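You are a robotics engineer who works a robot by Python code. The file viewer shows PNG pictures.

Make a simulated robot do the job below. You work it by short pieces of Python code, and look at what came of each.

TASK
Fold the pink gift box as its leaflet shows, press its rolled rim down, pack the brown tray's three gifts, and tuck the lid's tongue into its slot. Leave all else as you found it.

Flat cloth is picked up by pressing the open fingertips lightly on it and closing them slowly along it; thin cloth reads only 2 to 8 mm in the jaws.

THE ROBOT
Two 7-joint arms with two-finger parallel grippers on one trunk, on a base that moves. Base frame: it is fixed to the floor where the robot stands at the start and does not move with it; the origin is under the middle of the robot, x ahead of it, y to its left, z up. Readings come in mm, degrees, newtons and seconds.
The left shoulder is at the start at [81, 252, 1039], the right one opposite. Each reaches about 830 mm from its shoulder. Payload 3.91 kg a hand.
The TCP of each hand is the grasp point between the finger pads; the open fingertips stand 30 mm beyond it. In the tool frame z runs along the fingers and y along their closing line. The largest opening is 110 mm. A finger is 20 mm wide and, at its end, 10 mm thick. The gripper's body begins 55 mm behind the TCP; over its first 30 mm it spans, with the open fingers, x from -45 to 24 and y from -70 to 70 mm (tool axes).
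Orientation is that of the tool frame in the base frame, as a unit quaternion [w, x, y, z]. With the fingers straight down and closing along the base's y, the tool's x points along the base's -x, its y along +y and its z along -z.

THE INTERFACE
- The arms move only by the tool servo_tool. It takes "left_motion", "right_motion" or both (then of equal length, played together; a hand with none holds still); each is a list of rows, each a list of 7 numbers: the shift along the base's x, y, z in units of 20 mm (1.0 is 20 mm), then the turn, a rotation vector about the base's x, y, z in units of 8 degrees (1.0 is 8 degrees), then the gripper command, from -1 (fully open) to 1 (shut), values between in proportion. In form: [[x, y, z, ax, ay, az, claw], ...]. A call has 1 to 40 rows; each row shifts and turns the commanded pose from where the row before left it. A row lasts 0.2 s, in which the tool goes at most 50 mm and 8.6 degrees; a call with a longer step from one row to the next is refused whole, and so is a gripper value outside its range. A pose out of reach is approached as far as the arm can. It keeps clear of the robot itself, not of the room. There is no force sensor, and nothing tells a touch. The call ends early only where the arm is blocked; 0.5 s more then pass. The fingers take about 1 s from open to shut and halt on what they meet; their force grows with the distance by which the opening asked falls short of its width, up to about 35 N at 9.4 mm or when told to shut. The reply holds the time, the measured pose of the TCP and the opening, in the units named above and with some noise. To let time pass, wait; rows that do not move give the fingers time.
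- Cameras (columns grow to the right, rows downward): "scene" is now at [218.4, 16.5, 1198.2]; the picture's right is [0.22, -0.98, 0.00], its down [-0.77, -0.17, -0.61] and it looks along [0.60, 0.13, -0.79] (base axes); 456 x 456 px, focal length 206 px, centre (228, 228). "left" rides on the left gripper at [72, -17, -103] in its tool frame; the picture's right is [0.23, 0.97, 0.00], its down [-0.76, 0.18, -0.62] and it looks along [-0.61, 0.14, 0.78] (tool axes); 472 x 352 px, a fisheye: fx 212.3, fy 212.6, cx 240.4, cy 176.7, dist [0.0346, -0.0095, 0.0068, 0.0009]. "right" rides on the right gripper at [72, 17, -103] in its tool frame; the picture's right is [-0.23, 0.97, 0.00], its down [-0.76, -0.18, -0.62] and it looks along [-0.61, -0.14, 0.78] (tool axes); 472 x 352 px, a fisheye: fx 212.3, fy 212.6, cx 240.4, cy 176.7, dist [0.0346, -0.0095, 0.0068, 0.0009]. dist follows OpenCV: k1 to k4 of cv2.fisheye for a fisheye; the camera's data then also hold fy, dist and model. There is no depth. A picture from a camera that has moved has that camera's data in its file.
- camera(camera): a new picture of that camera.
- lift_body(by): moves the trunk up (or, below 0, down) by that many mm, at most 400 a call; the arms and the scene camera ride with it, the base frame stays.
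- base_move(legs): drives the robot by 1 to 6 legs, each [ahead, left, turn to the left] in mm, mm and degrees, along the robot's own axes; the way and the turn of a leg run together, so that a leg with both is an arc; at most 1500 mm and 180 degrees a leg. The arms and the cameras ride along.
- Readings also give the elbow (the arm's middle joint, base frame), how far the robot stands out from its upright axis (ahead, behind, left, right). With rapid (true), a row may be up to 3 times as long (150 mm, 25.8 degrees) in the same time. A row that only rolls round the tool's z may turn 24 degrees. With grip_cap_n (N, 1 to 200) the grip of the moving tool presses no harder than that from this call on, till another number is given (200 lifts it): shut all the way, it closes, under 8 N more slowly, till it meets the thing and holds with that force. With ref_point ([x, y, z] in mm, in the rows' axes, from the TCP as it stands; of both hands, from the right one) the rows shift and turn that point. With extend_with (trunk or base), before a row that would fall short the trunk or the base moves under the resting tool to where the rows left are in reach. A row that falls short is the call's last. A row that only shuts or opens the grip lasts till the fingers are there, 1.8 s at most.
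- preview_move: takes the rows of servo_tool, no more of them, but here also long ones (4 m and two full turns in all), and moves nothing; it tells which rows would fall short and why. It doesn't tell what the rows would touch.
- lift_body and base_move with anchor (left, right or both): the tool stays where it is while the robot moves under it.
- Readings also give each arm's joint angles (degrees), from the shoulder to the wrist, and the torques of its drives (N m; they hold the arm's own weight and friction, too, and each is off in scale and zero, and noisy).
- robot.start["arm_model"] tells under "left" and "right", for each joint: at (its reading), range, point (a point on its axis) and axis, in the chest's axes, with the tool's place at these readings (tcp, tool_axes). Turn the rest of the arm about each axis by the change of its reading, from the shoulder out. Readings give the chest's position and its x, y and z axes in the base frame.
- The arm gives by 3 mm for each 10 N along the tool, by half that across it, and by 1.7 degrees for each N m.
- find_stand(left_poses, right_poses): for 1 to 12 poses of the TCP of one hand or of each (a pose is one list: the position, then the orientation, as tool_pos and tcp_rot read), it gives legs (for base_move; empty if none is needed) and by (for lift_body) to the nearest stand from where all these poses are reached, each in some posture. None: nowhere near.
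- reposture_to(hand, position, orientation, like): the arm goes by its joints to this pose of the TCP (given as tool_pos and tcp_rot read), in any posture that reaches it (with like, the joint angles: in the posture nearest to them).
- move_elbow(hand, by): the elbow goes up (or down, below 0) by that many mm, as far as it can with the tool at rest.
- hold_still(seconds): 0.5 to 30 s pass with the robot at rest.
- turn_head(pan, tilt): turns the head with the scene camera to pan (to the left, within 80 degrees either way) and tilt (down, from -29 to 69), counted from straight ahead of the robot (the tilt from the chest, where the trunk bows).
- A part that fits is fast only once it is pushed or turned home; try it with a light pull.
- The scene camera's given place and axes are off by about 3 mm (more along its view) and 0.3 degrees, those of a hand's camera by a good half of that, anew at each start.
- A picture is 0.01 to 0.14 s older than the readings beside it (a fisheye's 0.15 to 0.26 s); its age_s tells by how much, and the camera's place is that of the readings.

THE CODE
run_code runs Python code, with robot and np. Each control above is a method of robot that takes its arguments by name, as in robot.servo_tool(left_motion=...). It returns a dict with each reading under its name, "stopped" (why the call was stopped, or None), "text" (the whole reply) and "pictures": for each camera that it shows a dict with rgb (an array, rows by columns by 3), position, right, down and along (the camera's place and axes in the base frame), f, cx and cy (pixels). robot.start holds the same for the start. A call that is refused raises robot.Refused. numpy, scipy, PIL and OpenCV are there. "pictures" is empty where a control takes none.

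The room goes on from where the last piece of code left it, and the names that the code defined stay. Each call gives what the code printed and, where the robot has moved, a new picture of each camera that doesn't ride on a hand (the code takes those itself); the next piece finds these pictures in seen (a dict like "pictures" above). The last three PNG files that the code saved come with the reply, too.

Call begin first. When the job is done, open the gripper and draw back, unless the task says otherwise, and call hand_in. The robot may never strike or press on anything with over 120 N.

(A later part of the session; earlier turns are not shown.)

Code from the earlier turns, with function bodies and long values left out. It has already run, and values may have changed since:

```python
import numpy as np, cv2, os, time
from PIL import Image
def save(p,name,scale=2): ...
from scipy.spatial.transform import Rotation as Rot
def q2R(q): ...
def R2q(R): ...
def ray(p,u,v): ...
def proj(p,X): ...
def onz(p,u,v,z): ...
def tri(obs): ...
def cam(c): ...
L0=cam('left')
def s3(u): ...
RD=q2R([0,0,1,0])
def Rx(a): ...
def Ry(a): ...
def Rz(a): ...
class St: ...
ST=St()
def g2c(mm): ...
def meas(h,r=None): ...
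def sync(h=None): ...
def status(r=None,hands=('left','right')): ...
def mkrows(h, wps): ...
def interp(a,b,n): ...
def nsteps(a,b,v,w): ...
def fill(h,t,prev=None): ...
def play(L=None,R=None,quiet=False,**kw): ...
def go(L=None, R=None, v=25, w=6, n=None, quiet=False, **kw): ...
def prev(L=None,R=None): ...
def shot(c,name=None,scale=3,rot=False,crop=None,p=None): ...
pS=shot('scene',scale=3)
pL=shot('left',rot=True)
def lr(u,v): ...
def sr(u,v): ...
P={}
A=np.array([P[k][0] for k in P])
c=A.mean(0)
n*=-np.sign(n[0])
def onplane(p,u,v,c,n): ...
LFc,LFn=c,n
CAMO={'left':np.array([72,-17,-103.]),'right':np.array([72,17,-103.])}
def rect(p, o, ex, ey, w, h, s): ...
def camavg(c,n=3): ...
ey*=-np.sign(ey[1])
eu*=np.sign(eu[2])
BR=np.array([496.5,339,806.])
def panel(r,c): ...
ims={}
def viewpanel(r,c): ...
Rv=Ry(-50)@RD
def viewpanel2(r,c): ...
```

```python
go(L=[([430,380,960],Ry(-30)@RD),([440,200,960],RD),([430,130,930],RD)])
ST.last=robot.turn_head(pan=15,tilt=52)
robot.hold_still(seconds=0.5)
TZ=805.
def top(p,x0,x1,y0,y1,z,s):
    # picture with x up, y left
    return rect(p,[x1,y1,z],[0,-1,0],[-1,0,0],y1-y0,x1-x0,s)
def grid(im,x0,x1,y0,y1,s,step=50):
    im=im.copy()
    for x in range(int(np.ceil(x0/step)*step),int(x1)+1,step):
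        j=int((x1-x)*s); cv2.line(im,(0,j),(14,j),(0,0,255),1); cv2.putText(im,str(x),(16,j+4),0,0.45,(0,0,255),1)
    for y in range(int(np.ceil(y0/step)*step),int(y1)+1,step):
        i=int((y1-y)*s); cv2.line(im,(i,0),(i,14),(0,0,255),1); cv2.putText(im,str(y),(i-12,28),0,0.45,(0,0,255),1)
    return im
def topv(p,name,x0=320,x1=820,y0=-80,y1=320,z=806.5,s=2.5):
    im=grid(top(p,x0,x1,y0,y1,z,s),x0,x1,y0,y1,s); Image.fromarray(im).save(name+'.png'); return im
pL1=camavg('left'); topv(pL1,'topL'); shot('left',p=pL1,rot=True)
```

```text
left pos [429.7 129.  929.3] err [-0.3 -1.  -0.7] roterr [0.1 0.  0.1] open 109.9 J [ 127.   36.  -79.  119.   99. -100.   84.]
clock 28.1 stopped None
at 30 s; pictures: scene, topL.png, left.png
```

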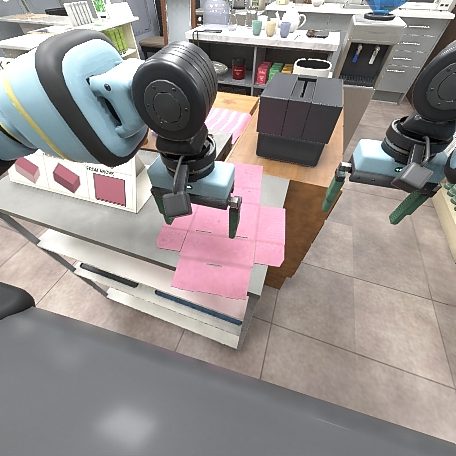

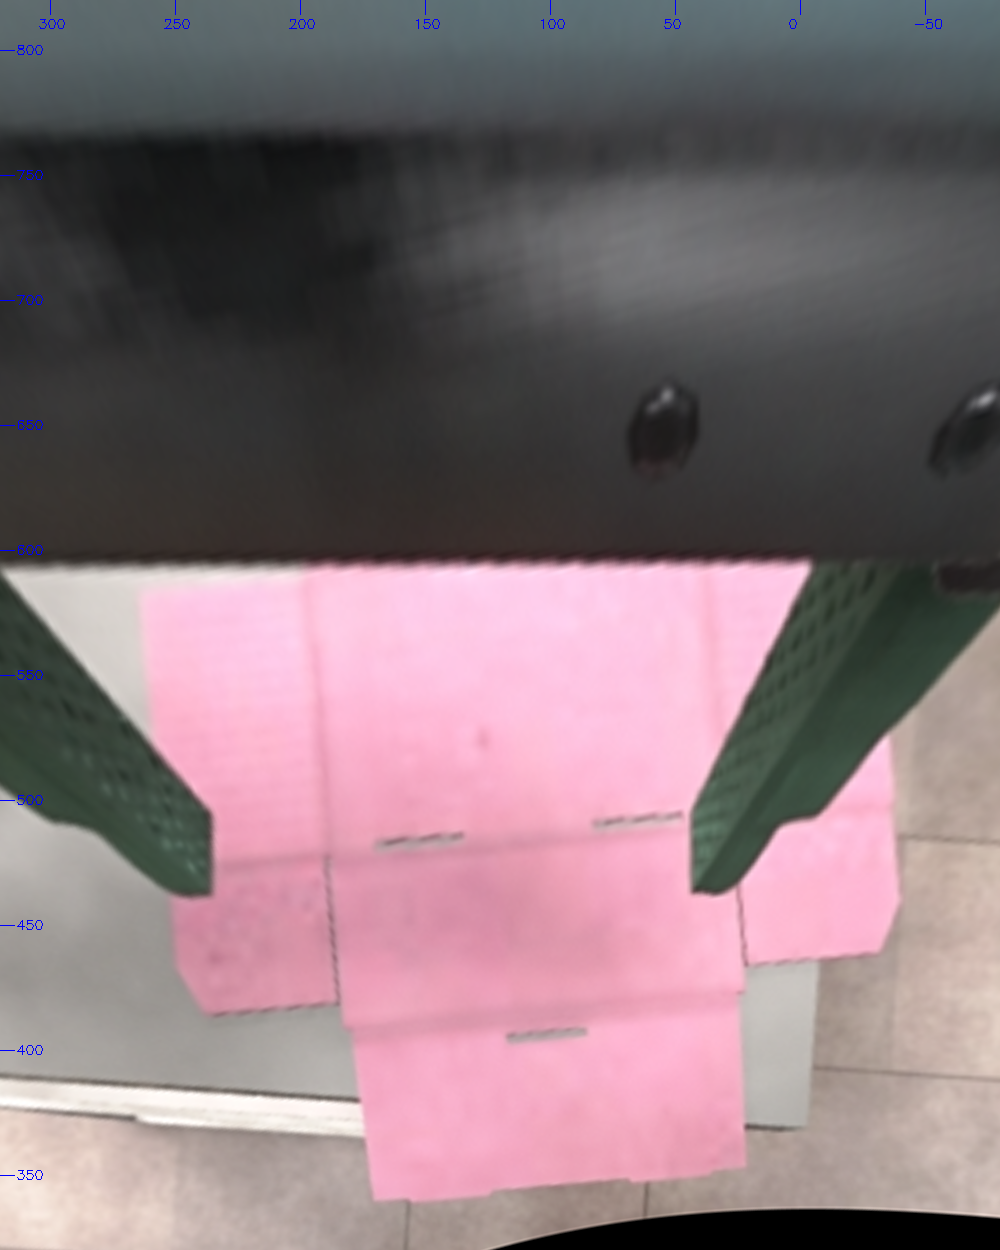

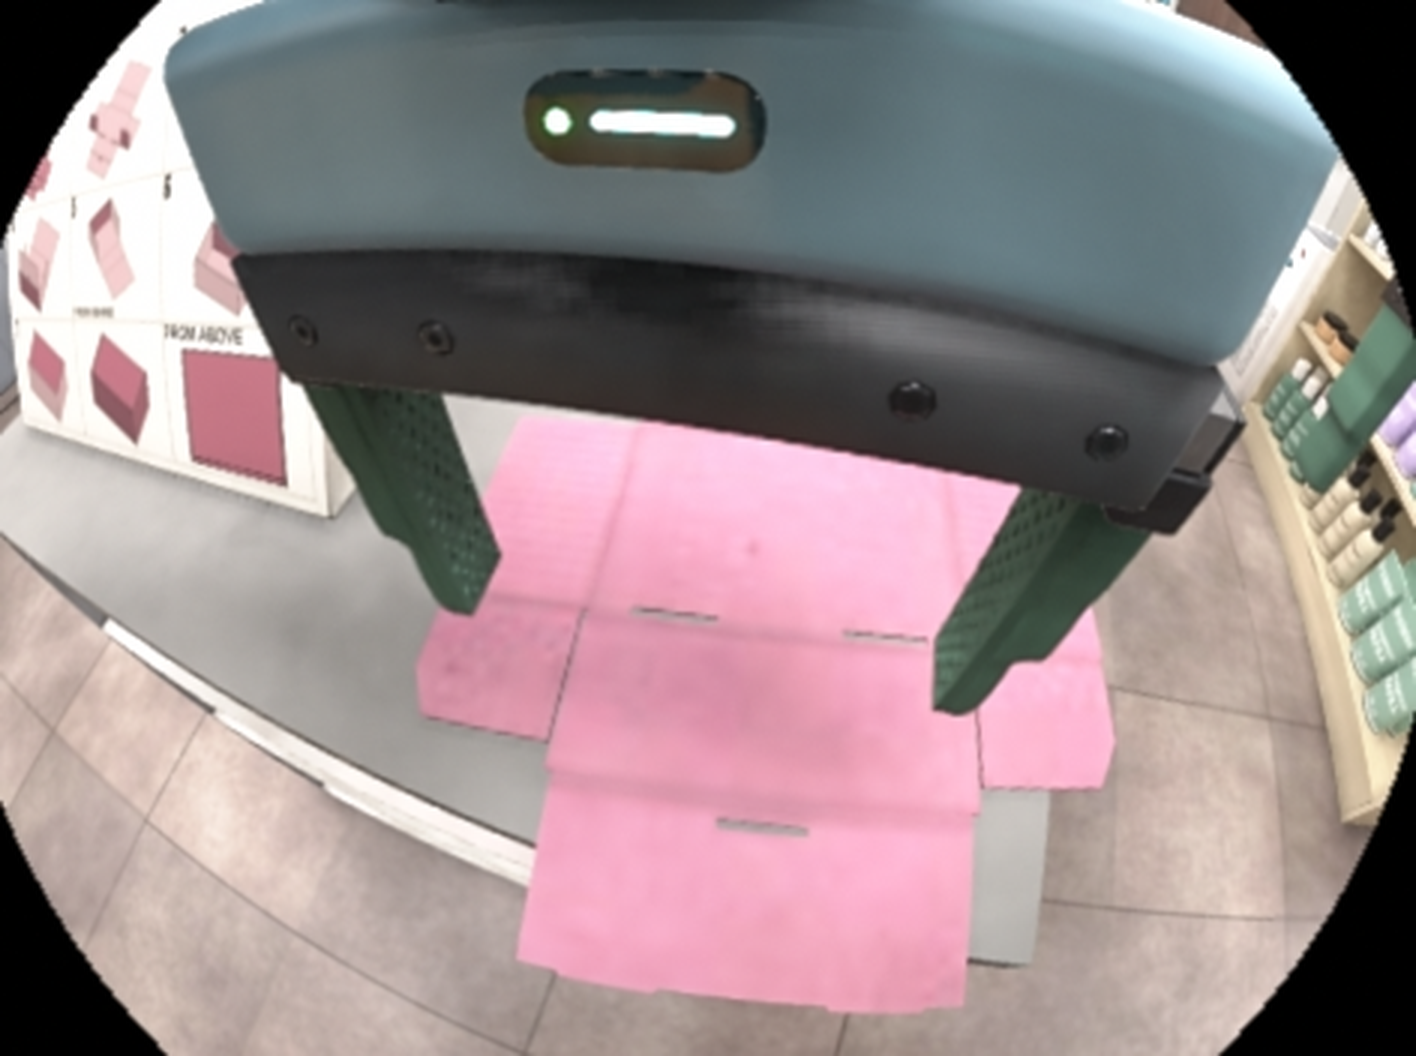

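```python
go(L=([590,130,950],Ry(-15)@RD),quiet=True); robot.hold_still(seconds=0.5)
pL2=camavg('left'); topv(pL2,'topL')
go(L=([690,160,930],Ry(-15)@RD)); robot.hold_still(seconds=0.5)
pL3=camavg('left'); topv(pL3,'topL2',x0=560,x1=1000,y0=-80,y1=420);shot('left',p=pL3,rot=True)
```

```text
left pos [688.6 158.8 929.8] err [-1.4 -1.2 -0.2] roterr [-0.1  0.2 -0.1] open 109.9 J [126.  21. -82.  65.  78. -89.  42.]
clock 33.7 stopped None
at 34 s; pictures: scene, topL.png, topL2.png, left.png
```

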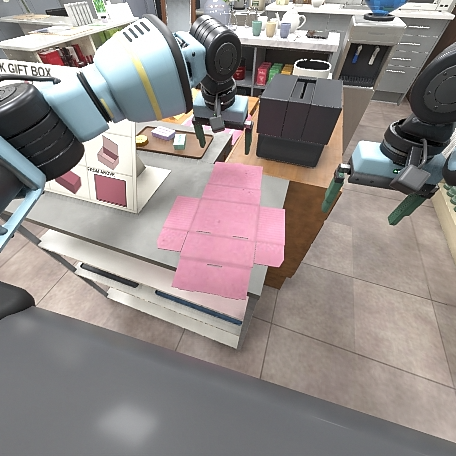

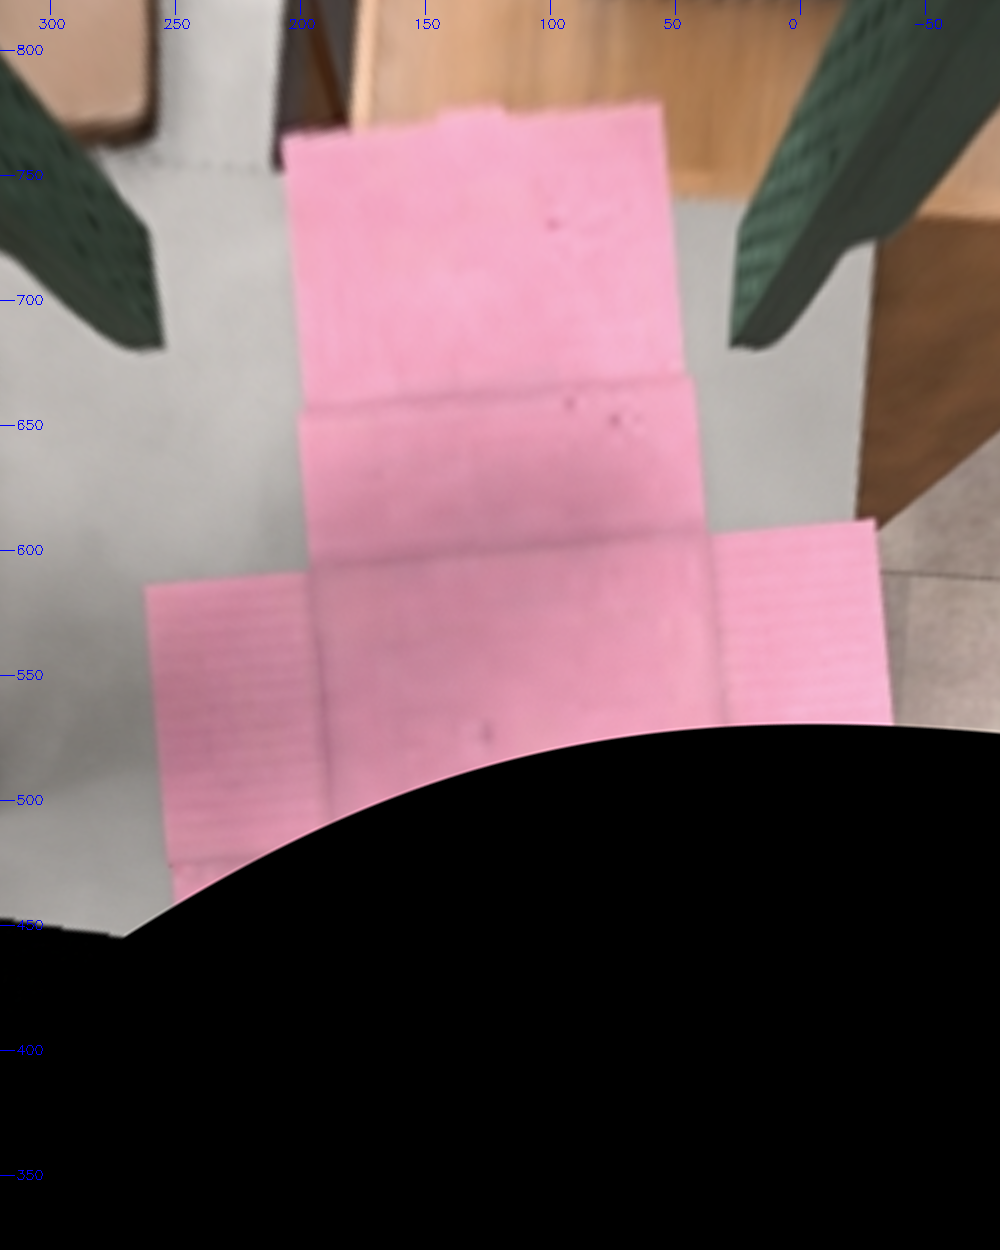

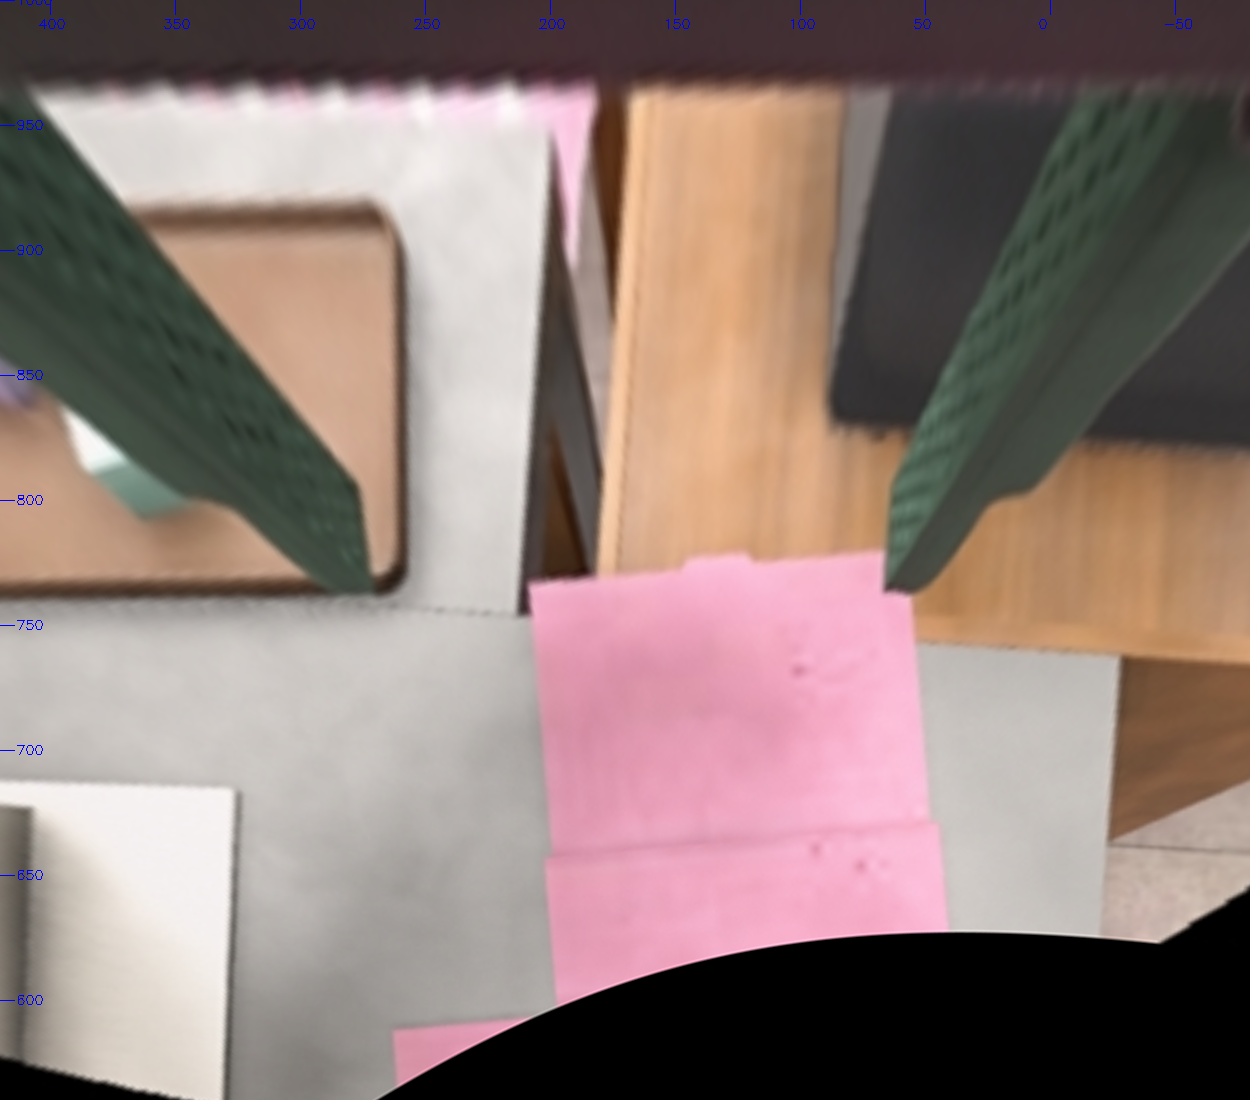

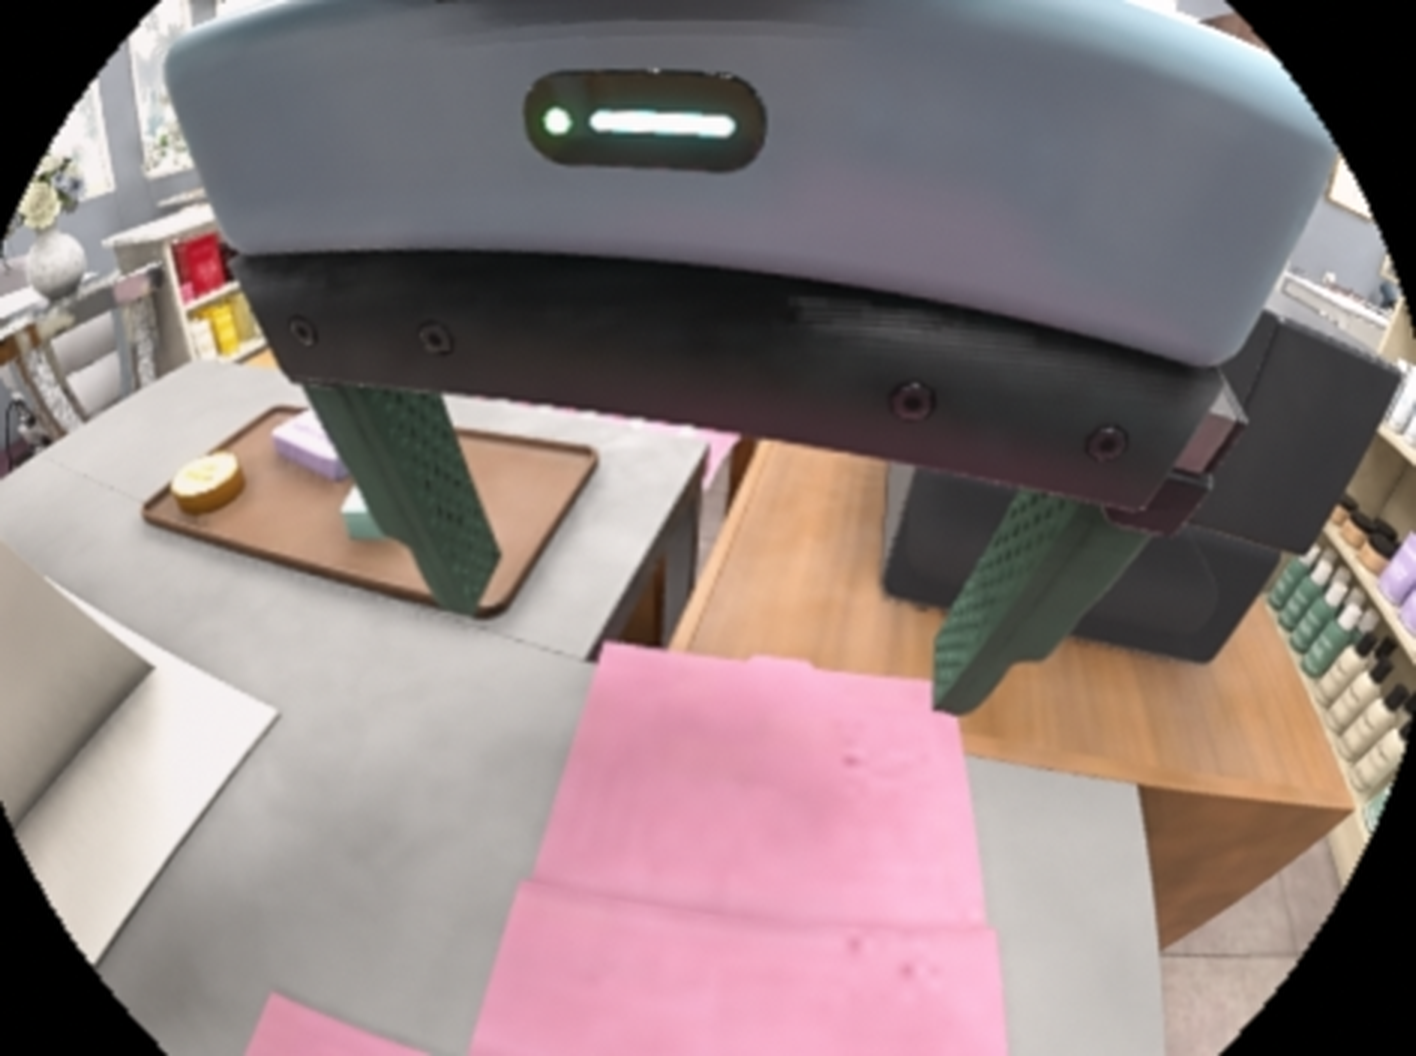

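```python
go(L=([520,170,960],RD,110),R=([500,-120,960],RD,0))
# left camera looks at right hand
Rl=Rz(-90)@Ry(-50)@RD
prev(L=([500,40,960],Rl))
ST.last=robot.turn_head(pan=-20,tilt=35)
p=camavg('scene'); shot('scene',p=p,crop=(128,100,328,330),scale=6)
pr=camavg('right'); shot('right',p=pr,rot=True)
```

```text
left pos [518.4 169.8 959.6] err [-1.6 -0.2 -0.4] roterr [0.1 0.  0. ] open 109.9 J [ 130.   36.  -80.  100.   98. -103.   64.]
right pos [ 501.2 -120.6  960.9] err [ 1.2 -0.6  0.9] roterr [-0.2 -0.1  0.1] open 0.1 J [ 124.   29.  -71.  101.   94. -108.   73.]
clock 36.1 stopped None
every row is in reach
at 38 s; pictures: scene, scene.png, right.png
```

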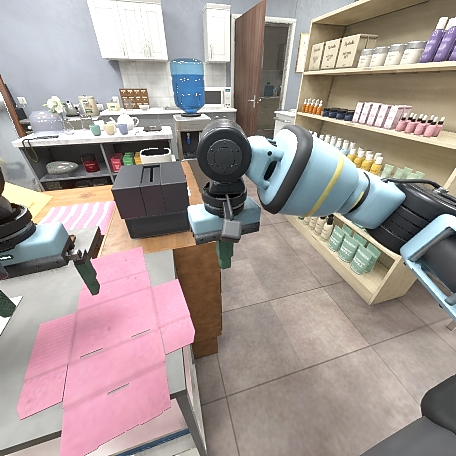

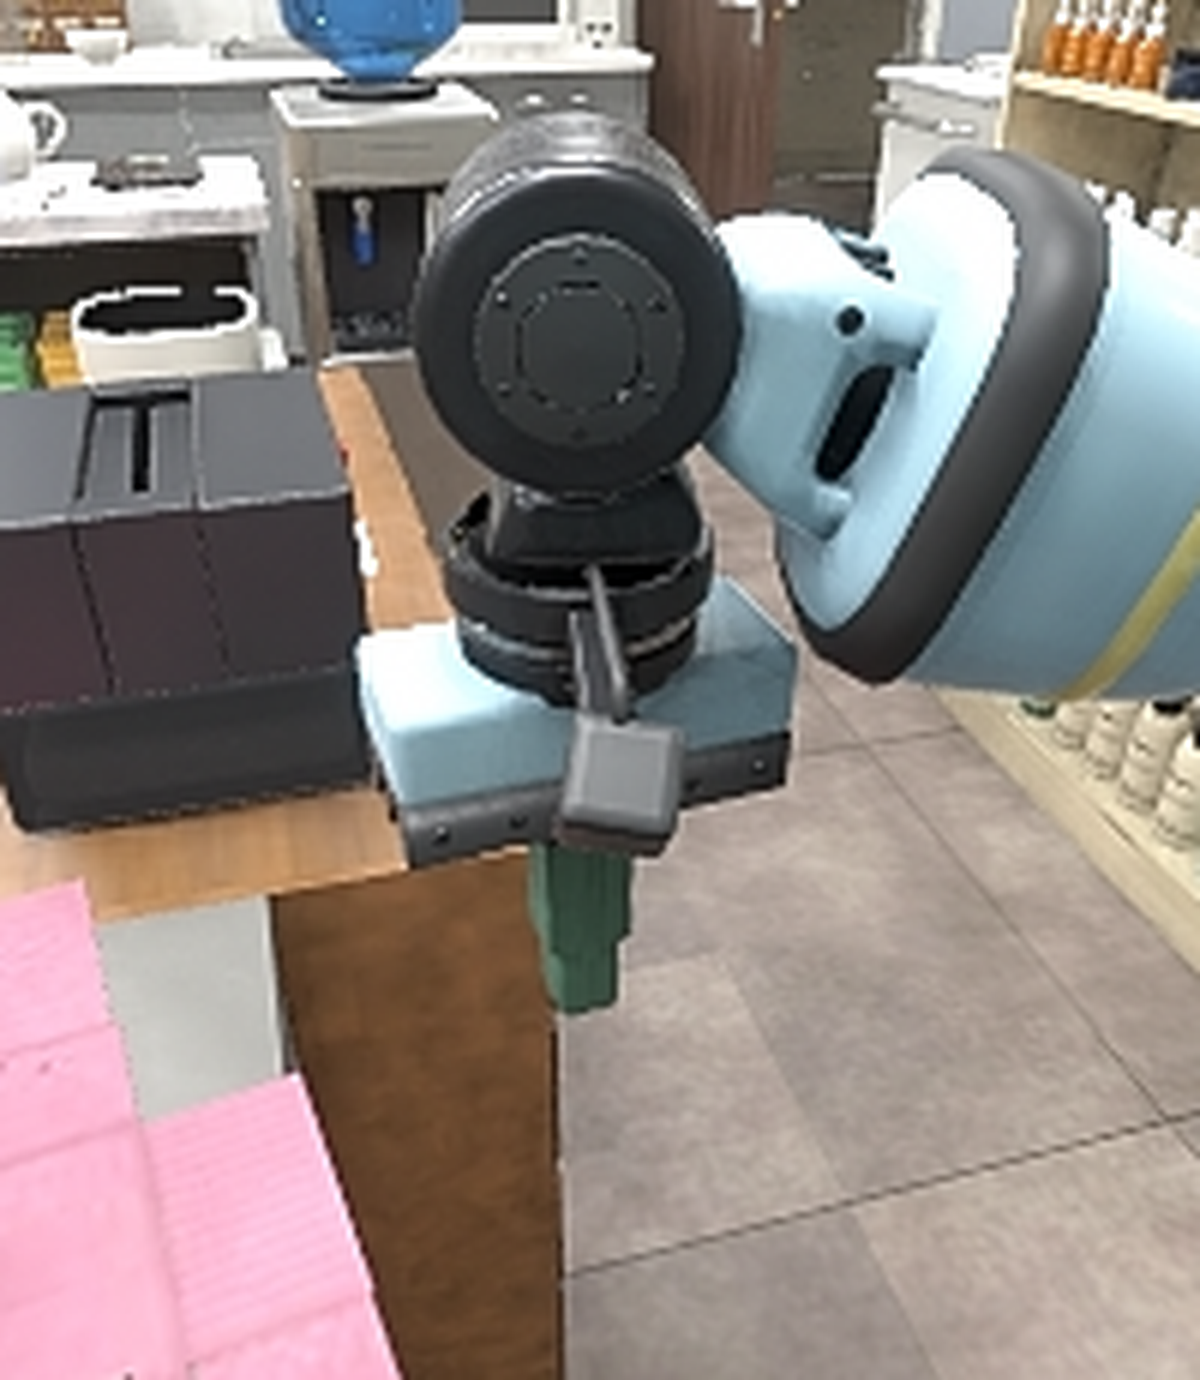

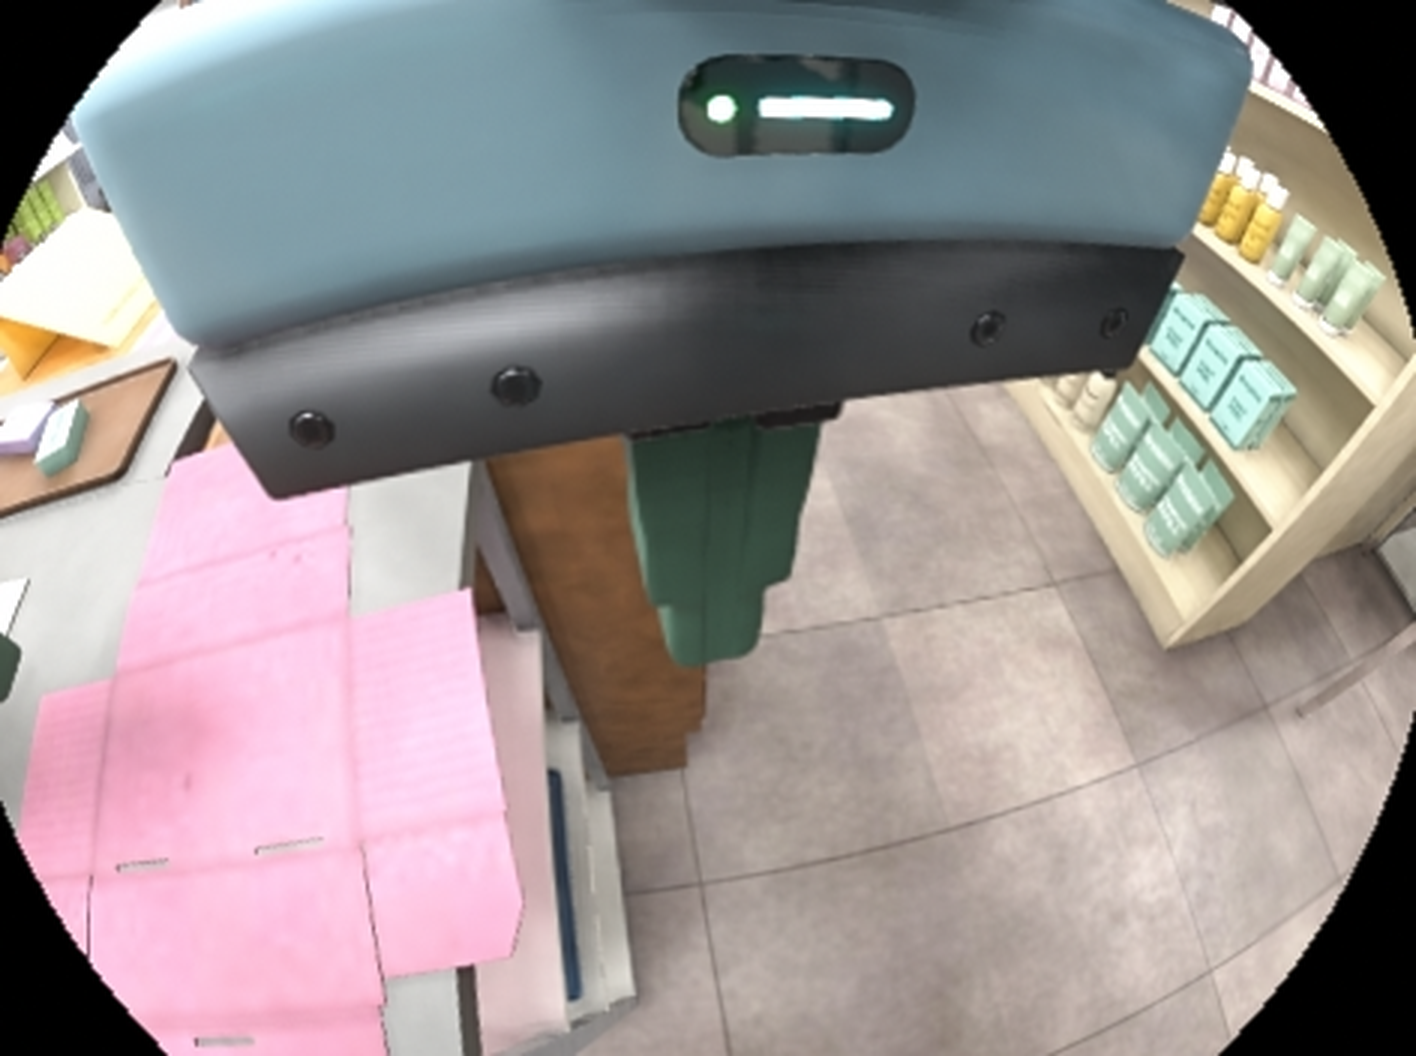

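```python
def toolview(p,h,plane,off,a0,a1,z0,z1,s,r=None):
    P_,R_,_=meas(h,r)
    if plane=='yz': o=P_+R_@np.array([off,a0,z0]); ex=R_[:,1]
    else: o=P_+R_@np.array([a0,off,z0]); ex=R_[:,0]
    im=rect(p,o,ex,R_[:,2],a1-a0,z1-z0,s).copy()
    st=10 if s>4 else 20
    for a in range(int(np.ceil(a0/st)*st),a1+1,st):
        i=int((a-a0)*s); cv2.line(im,(i,0),(i,im.shape[0]),(255,255,0) if a else (255,0,0),1); cv2.putText(im,str(a),(i+2,12),0,0.4,(255,0,0),1)
    for z in range(int(np.ceil(z0/st)*st),z1+1,st):
        j=int((z-z0)*s); cv2.line(im,(0,j),(im.shape[1],j),(255,255,0) if z else (255,0,0),1); cv2.putText(im,str(z),(2,j-2),0,0.4,(255,0,0),1)
    return im
Image.fromarray(toolview(pr,'right','yz',10,-40,40,-60,45,8)).save('f1.png')
go(L=([500,90,1010],Rz(-90)@Ry(-70)@RD,110),R=([500,-130,960],RD,40),w=5)
robot.hold_still(seconds=0.5)
p=camavg('left'); shot('left',p=p,rot=True)
Image.fromarray(toolview(p,'right','xz',25,-130,130,-260,50,3.5)).save('f2.png')
```

```text
left pos [ 500.    89.7 1010.3] err [ 0.  -0.3  0.3] roterr [ 0.3 -0.2 -0. ] open 109.9 J [ 99.  47. -50. 109. 121. -57. -40.]
right pos [ 499.5 -131.2  960. ] err [-0.5 -1.2  0. ] roterr [0.  0.  0.1] open 40.0 J [ 132.   32.  -81.  102.   99. -102.   71.]
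clock 42.6 stopped None
at 43 s; pictures: scene, f1.png, left.png, f2.png
```

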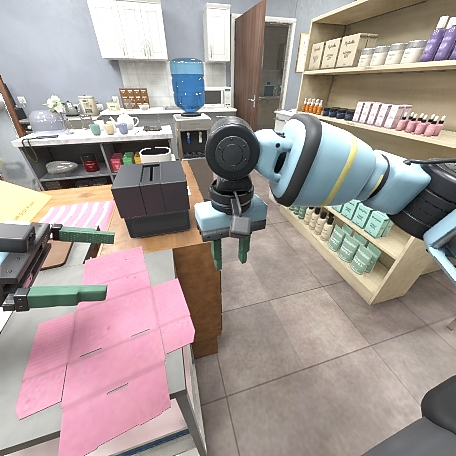

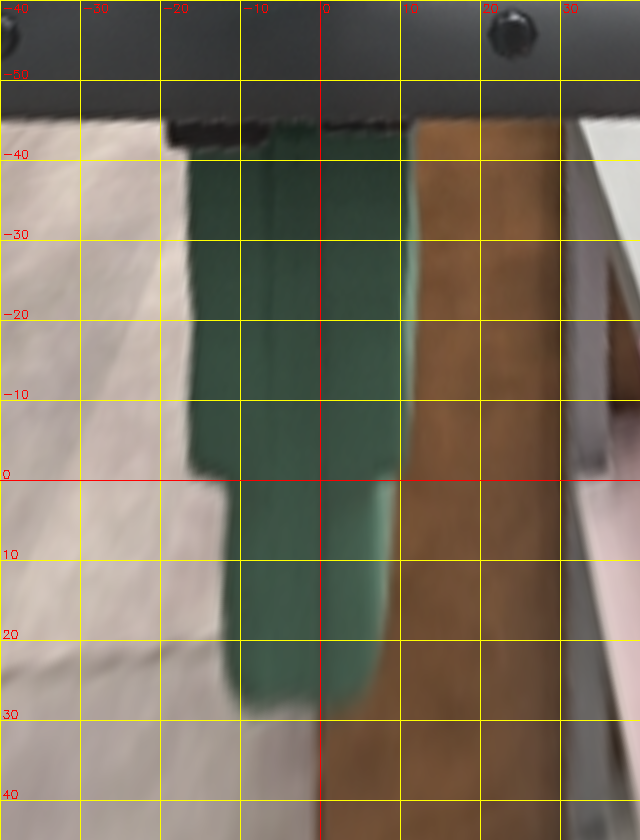

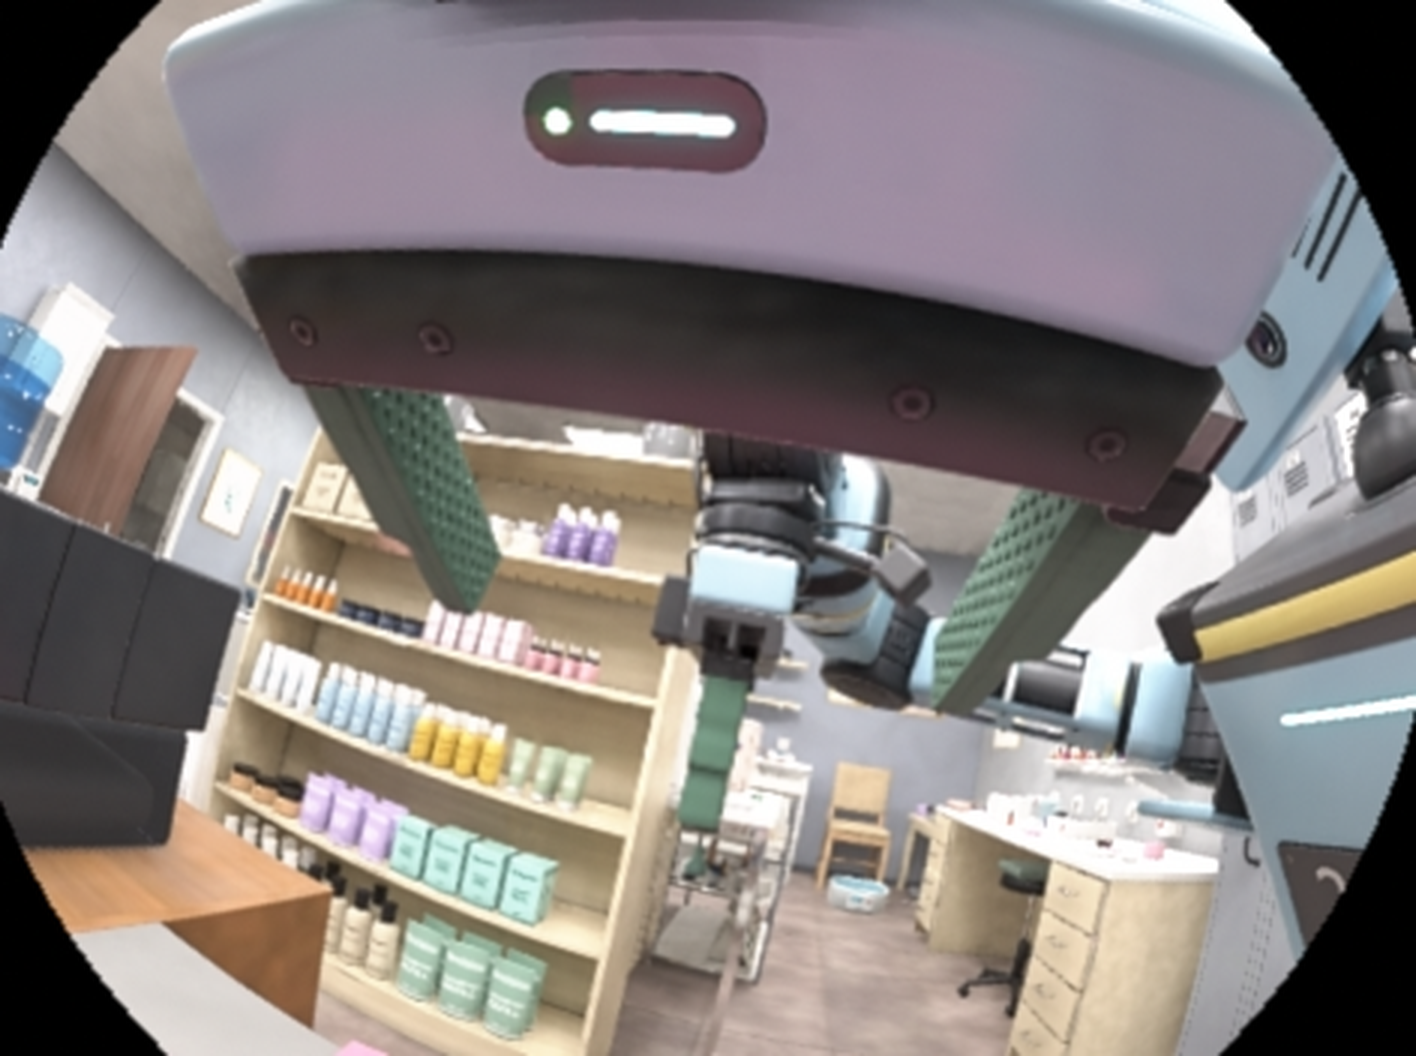

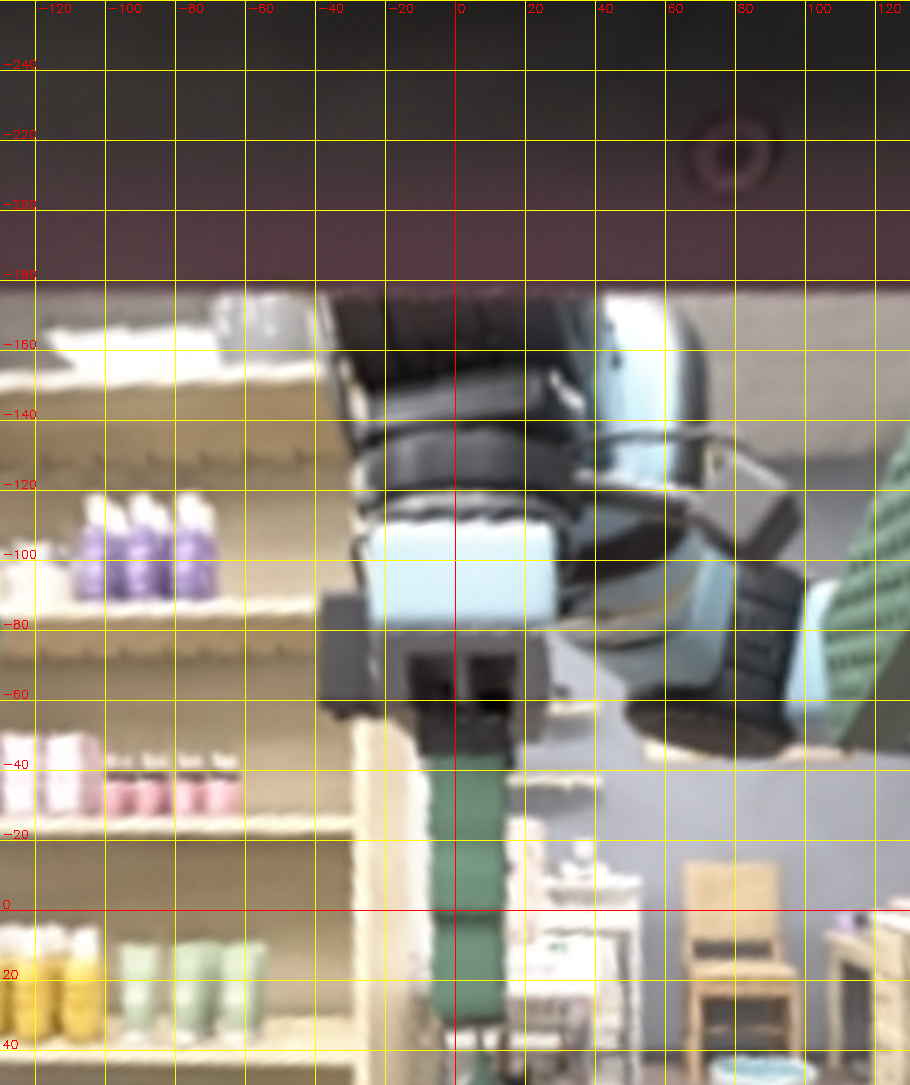

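```python
go(L=([480,130,960],RD,0),R=([480,-200,960],RD,0),quiet=True)
ST.last=robot.turn_head(pan=15,tilt=55)
p=camavg('left'); Image.fromarray(toolview(p,'left','yz',10,-40,40,-60,45,8)).save('f1.png')
BX=St(); BX.o=np.array([541.9,111.7,805.]); BX.yaw=5.2
def B(u,v,z=0): return BX.o+Rz(BX.yaw)@np.array([u,v,z],float)
def Binv(X): return Rz(-BX.yaw)@(np.array(X,float)-BX.o)
def boxtop(p,name,u0,u1,v0,v1,z=1.5,s=4,step=20,enh=False):
    Rb=Rz(BX.yaw)
    im=rect(p,B(u1,v1,z),-Rb[:,1],-Rb[:,0],v1-v0,u1-u0,s)
    if enh:
        g=im[...,1].astype(np.float32); g=g-cv2.GaussianBlur(g,(0,0),25); im=np.clip(128+5*g,0,255).astype(np.uint8); im=np.dstack([im]*3)
    im=grid(im,u0,u1,v0,v1,s,step)
    if name: Image.fromarray(im).save(name+'.png')
    return im
go(L=(B(-125,0,50),Rz(5.2)@RD,110)); robot.hold_still(seconds=0.5)
pa=camavg('left',5)
a=boxtop(pa,None,-210,-40,-110,110,s=5); b=boxtop(pa,None,-210,-40,-110,110,s=5,enh=True)
Image.fromarray(a).save('a.png');Image.fromarray(b).save('b.png')
```

```text
left pos [416.4 100.9 856.3] err [-1.   0.5  1.3] roterr [ 0.1  0.1 -0. ] open 109.9 J [123.  33. -88. 121.  91. -92.  93.]
clock 50.4 stopped None
at 51 s; pictures: scene, f1.png, a.png, b.png
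```

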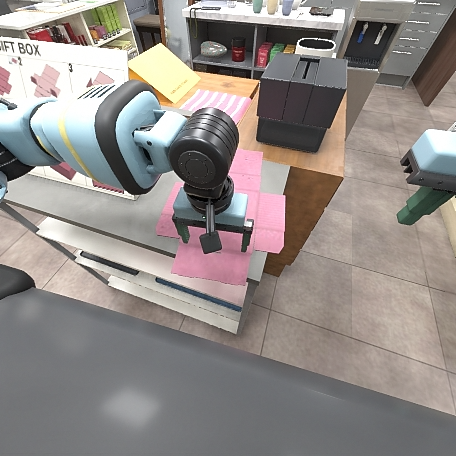

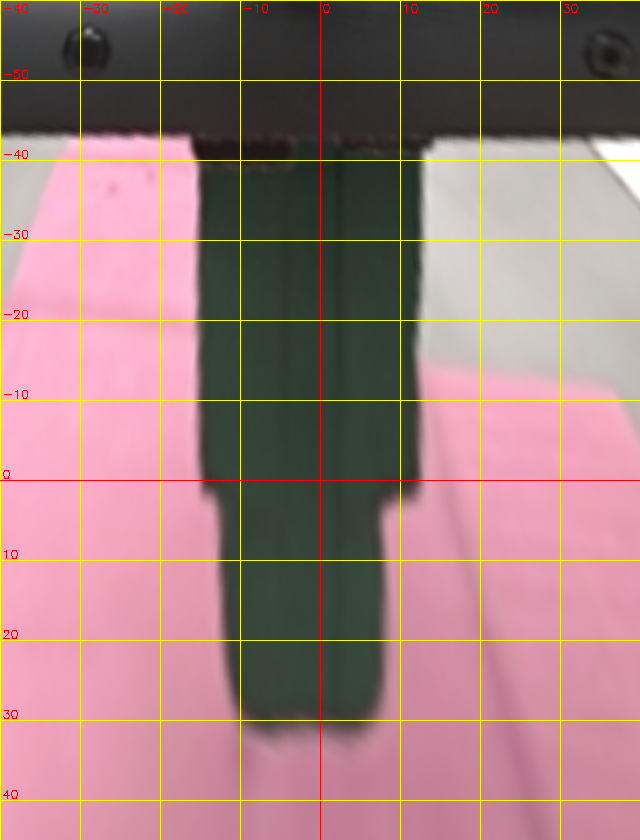

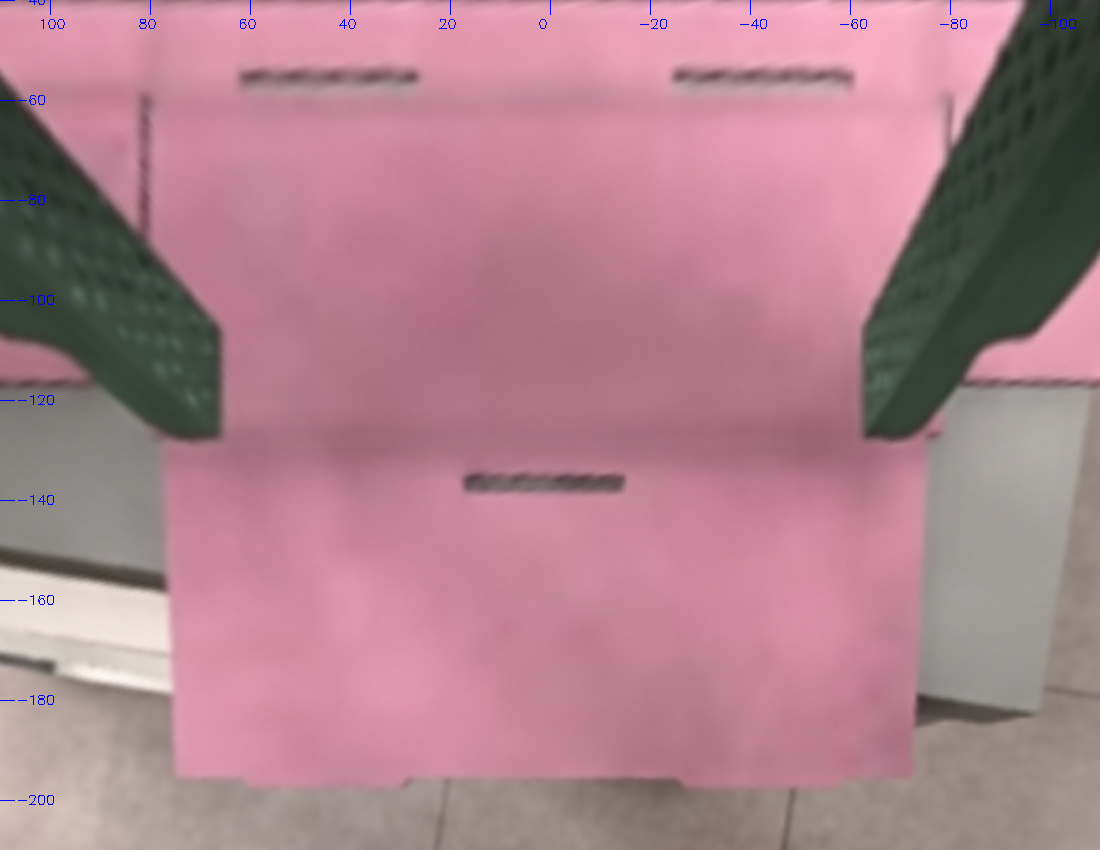

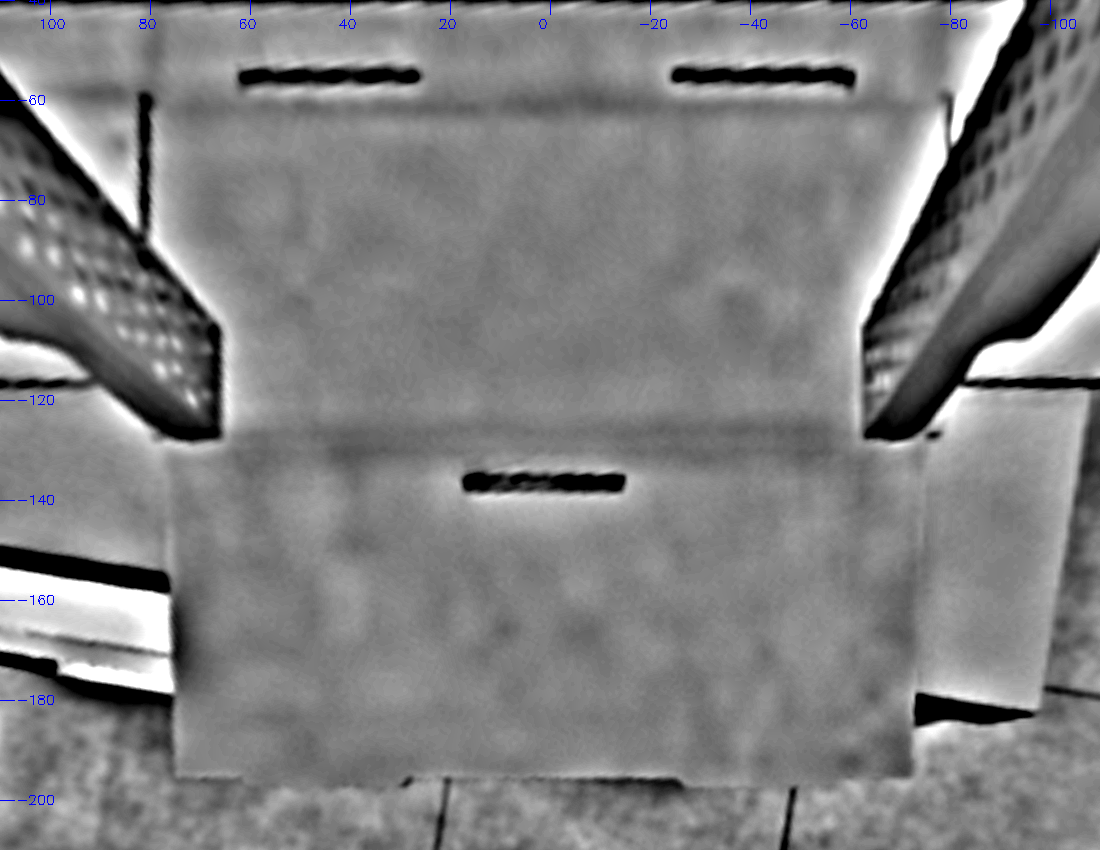

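```python
AM=robot.start['arm_model']
def fk(h,J=None,r=None):
    r=r or ST.last; m=AM[h]; J=np.array(J if J is not None else r[h+'_joint angles'],float)
    C=np.array(r['chest axes'],float).T; c=np.array(r['chest position'],float)
    R=np.eye(3); t=np.zeros(3); pts=[];axs=[]
    for i in range(7):
        p=R@np.array(m['point'][i])+t; a=R@np.array(m['axis'][i]); a/=np.linalg.norm(a)
        Q=Rot.from_rotvec(a*np.radians(J[i]-m['at'][i])).as_matrix()
        R=Q@R; t=Q@(t-p)+p; pts.append(C@p+c); axs.append(C@a)
    tcp=C@(R@np.array(m['tcp'])+t)+c
    Rt=C@R@np.array(m['tool_axes']).T
    return np.array(pts),np.array(axs),tcp,Rt
def jac(h,r=None):
    pts,axs,tcp,Rt=fk(h,r=r)
    return np.array([np.cross(a,(tcp-p)/1000) for p,a in zip(pts,axs)])
print(fk('left')[2],meas('left')[0]); print(fk('left')[3]-meas('left')[1])
go(L=[(B(0,0,60),Rz(5.2)@RD,0),(B(0,0,40),Rz(5.2)@RD,0)])
t0=None
for z in np.arange(37,27.5,-1):
    r=go(L=(B(0,0,z),),n=2,quiet=True)
    p,_,_=meas('left'); t=np.array(r['left_joint torques'])
    if t0 is None: t0=t
    F=np.linalg.lstsq(jac('left'),t-t0,rcond=None)[0]
    print(805+z,p,p[2]-805-z,F,t)
    if p[2]-805-z>2.5: break
```

```text
[415.3 100.7 854.6] [416.4 100.9 856.3]
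[[ 0. -0. -0.]
 [-0. -0. -0.]
 [ 0.  0. -0.]]
left pos [541.  110.8 846.4] err [-0.9 -0.9  1.4] roterr [ 0.   0.  -0.2] open 0.0 J [121.  28. -88.  94.  88. -91.  71.]
clock 52.6 stopped None
842.0 [540.4 111.6 843.8] 1.7999999999999545 [0. 0. 0.] [17.9 -0.1  7.4 -0.2  0.   0.2 -0.1]
841.0 [540.3 112.2 843. ] 2.0 [-0.2  0.1  0.8] [18.4 -0.1  7.5 -0.1  0.   0.2 -0. ]
840.0 [540.7 111.1 841.9] 1.8999999999999773 [ 0.2 -0.1  0.1] [17.9 -0.1  7.6 -0.3  0.   0.2 -0. ]
839.0 [540.1 111.1 840.2] 1.2000000000000455 [-0.6  0.4  0.2] [17.7  0.2  7.6 -0.   0.   0.2  0. ]
838.0 [539.1 112.3 839. ] 1.0 [-1.3  1.2  1.5] [18.4  0.5  7.6  0.2  0.1  0.2  0. ]
837.0 [540.5 111.3 837.9] 0.8999999999999773 [ 0.3 -0.5  0.2] [18.2 -0.3  7.5 -0.3  0.   0.2  0.1]
836.0 [540.5 111.3 837.9] 1.8999999999999773 [-0.7  0.6  1.1] [18.3  0.1  7.5 -0.1  0.1  0.1  0. ]
835.0 [540.4 110.6 836.6] 1.6000000000000227 [0.8 0.3 0. ] [17.9  0.3  7.7 -0.6  0.   0.2  0. ]
834.0 [539.3 110.9 835.2] 1.2000000000000455 [-0.5  1.1  0.4] [17.9  0.6  7.5 -0.1  0.   0.2 -0. ]
833.0 [540.6 111.9 834.3] 1.2999999999999545 [-0.4  0.3  0.3] [17.9  0.1  7.5 -0.1  0.   0.2  0. ]
at 59 s; pictures: scene
```

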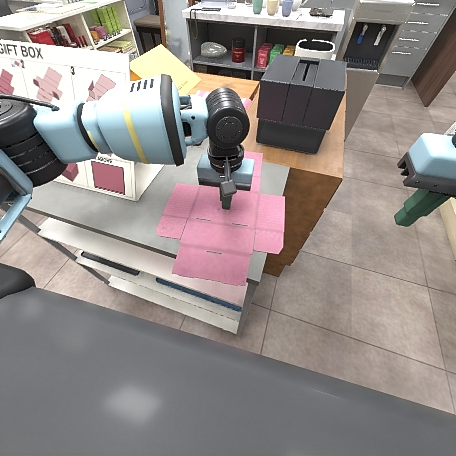

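```python
for z in np.arange(27,20.5,-1):
    r=go(L=(B(0,0,z),),n=2,quiet=True)
    p,_,_=meas('left'); t=np.array(r['left_joint torques'])
    F=np.linalg.lstsq(jac('left'),t-t0,rcond=None)[0]
    print(805+z,p,round(p[2]-805-z,1),F,t,r['stopped'])
    if p[2]-805-z>3.6 or F[2]<-8: break
p=shot('left',rot=True)
```

```text
832.0 [541.4 111.5 832.6] 0.6 [-0.2 -0.5  0.2] [17.9 -0.3  7.5 -0.1  0.1  0.2  0. ] None
831.0 [540.2 111.9 832.7] 1.7 [-0.1  0.   0.4] [18.2 -0.1  7.3 -0.2  0.1  0.2  0. ] None
830.0 [540.2 111.9 832.5] 2.5 [ 0.3  0.1 -1.4] [17.1  0.2  7.3 -0.4  0.   0.2 -0. ] None
829.0 [540.2 111.9 832.5] 3.5 [-1.9  2.4 -3.2] [15.8  1.1  6.1  0.1 -0.  -0.2 -0.1] None
828.0 [540.2 111.9 832.4] 4.4 [ 0.9 -1.6 -6.5] [14.9 -0.6  6.  -0.4  0.   0.4  0. ] None
at 62 s; pictures: scene, left.png
```

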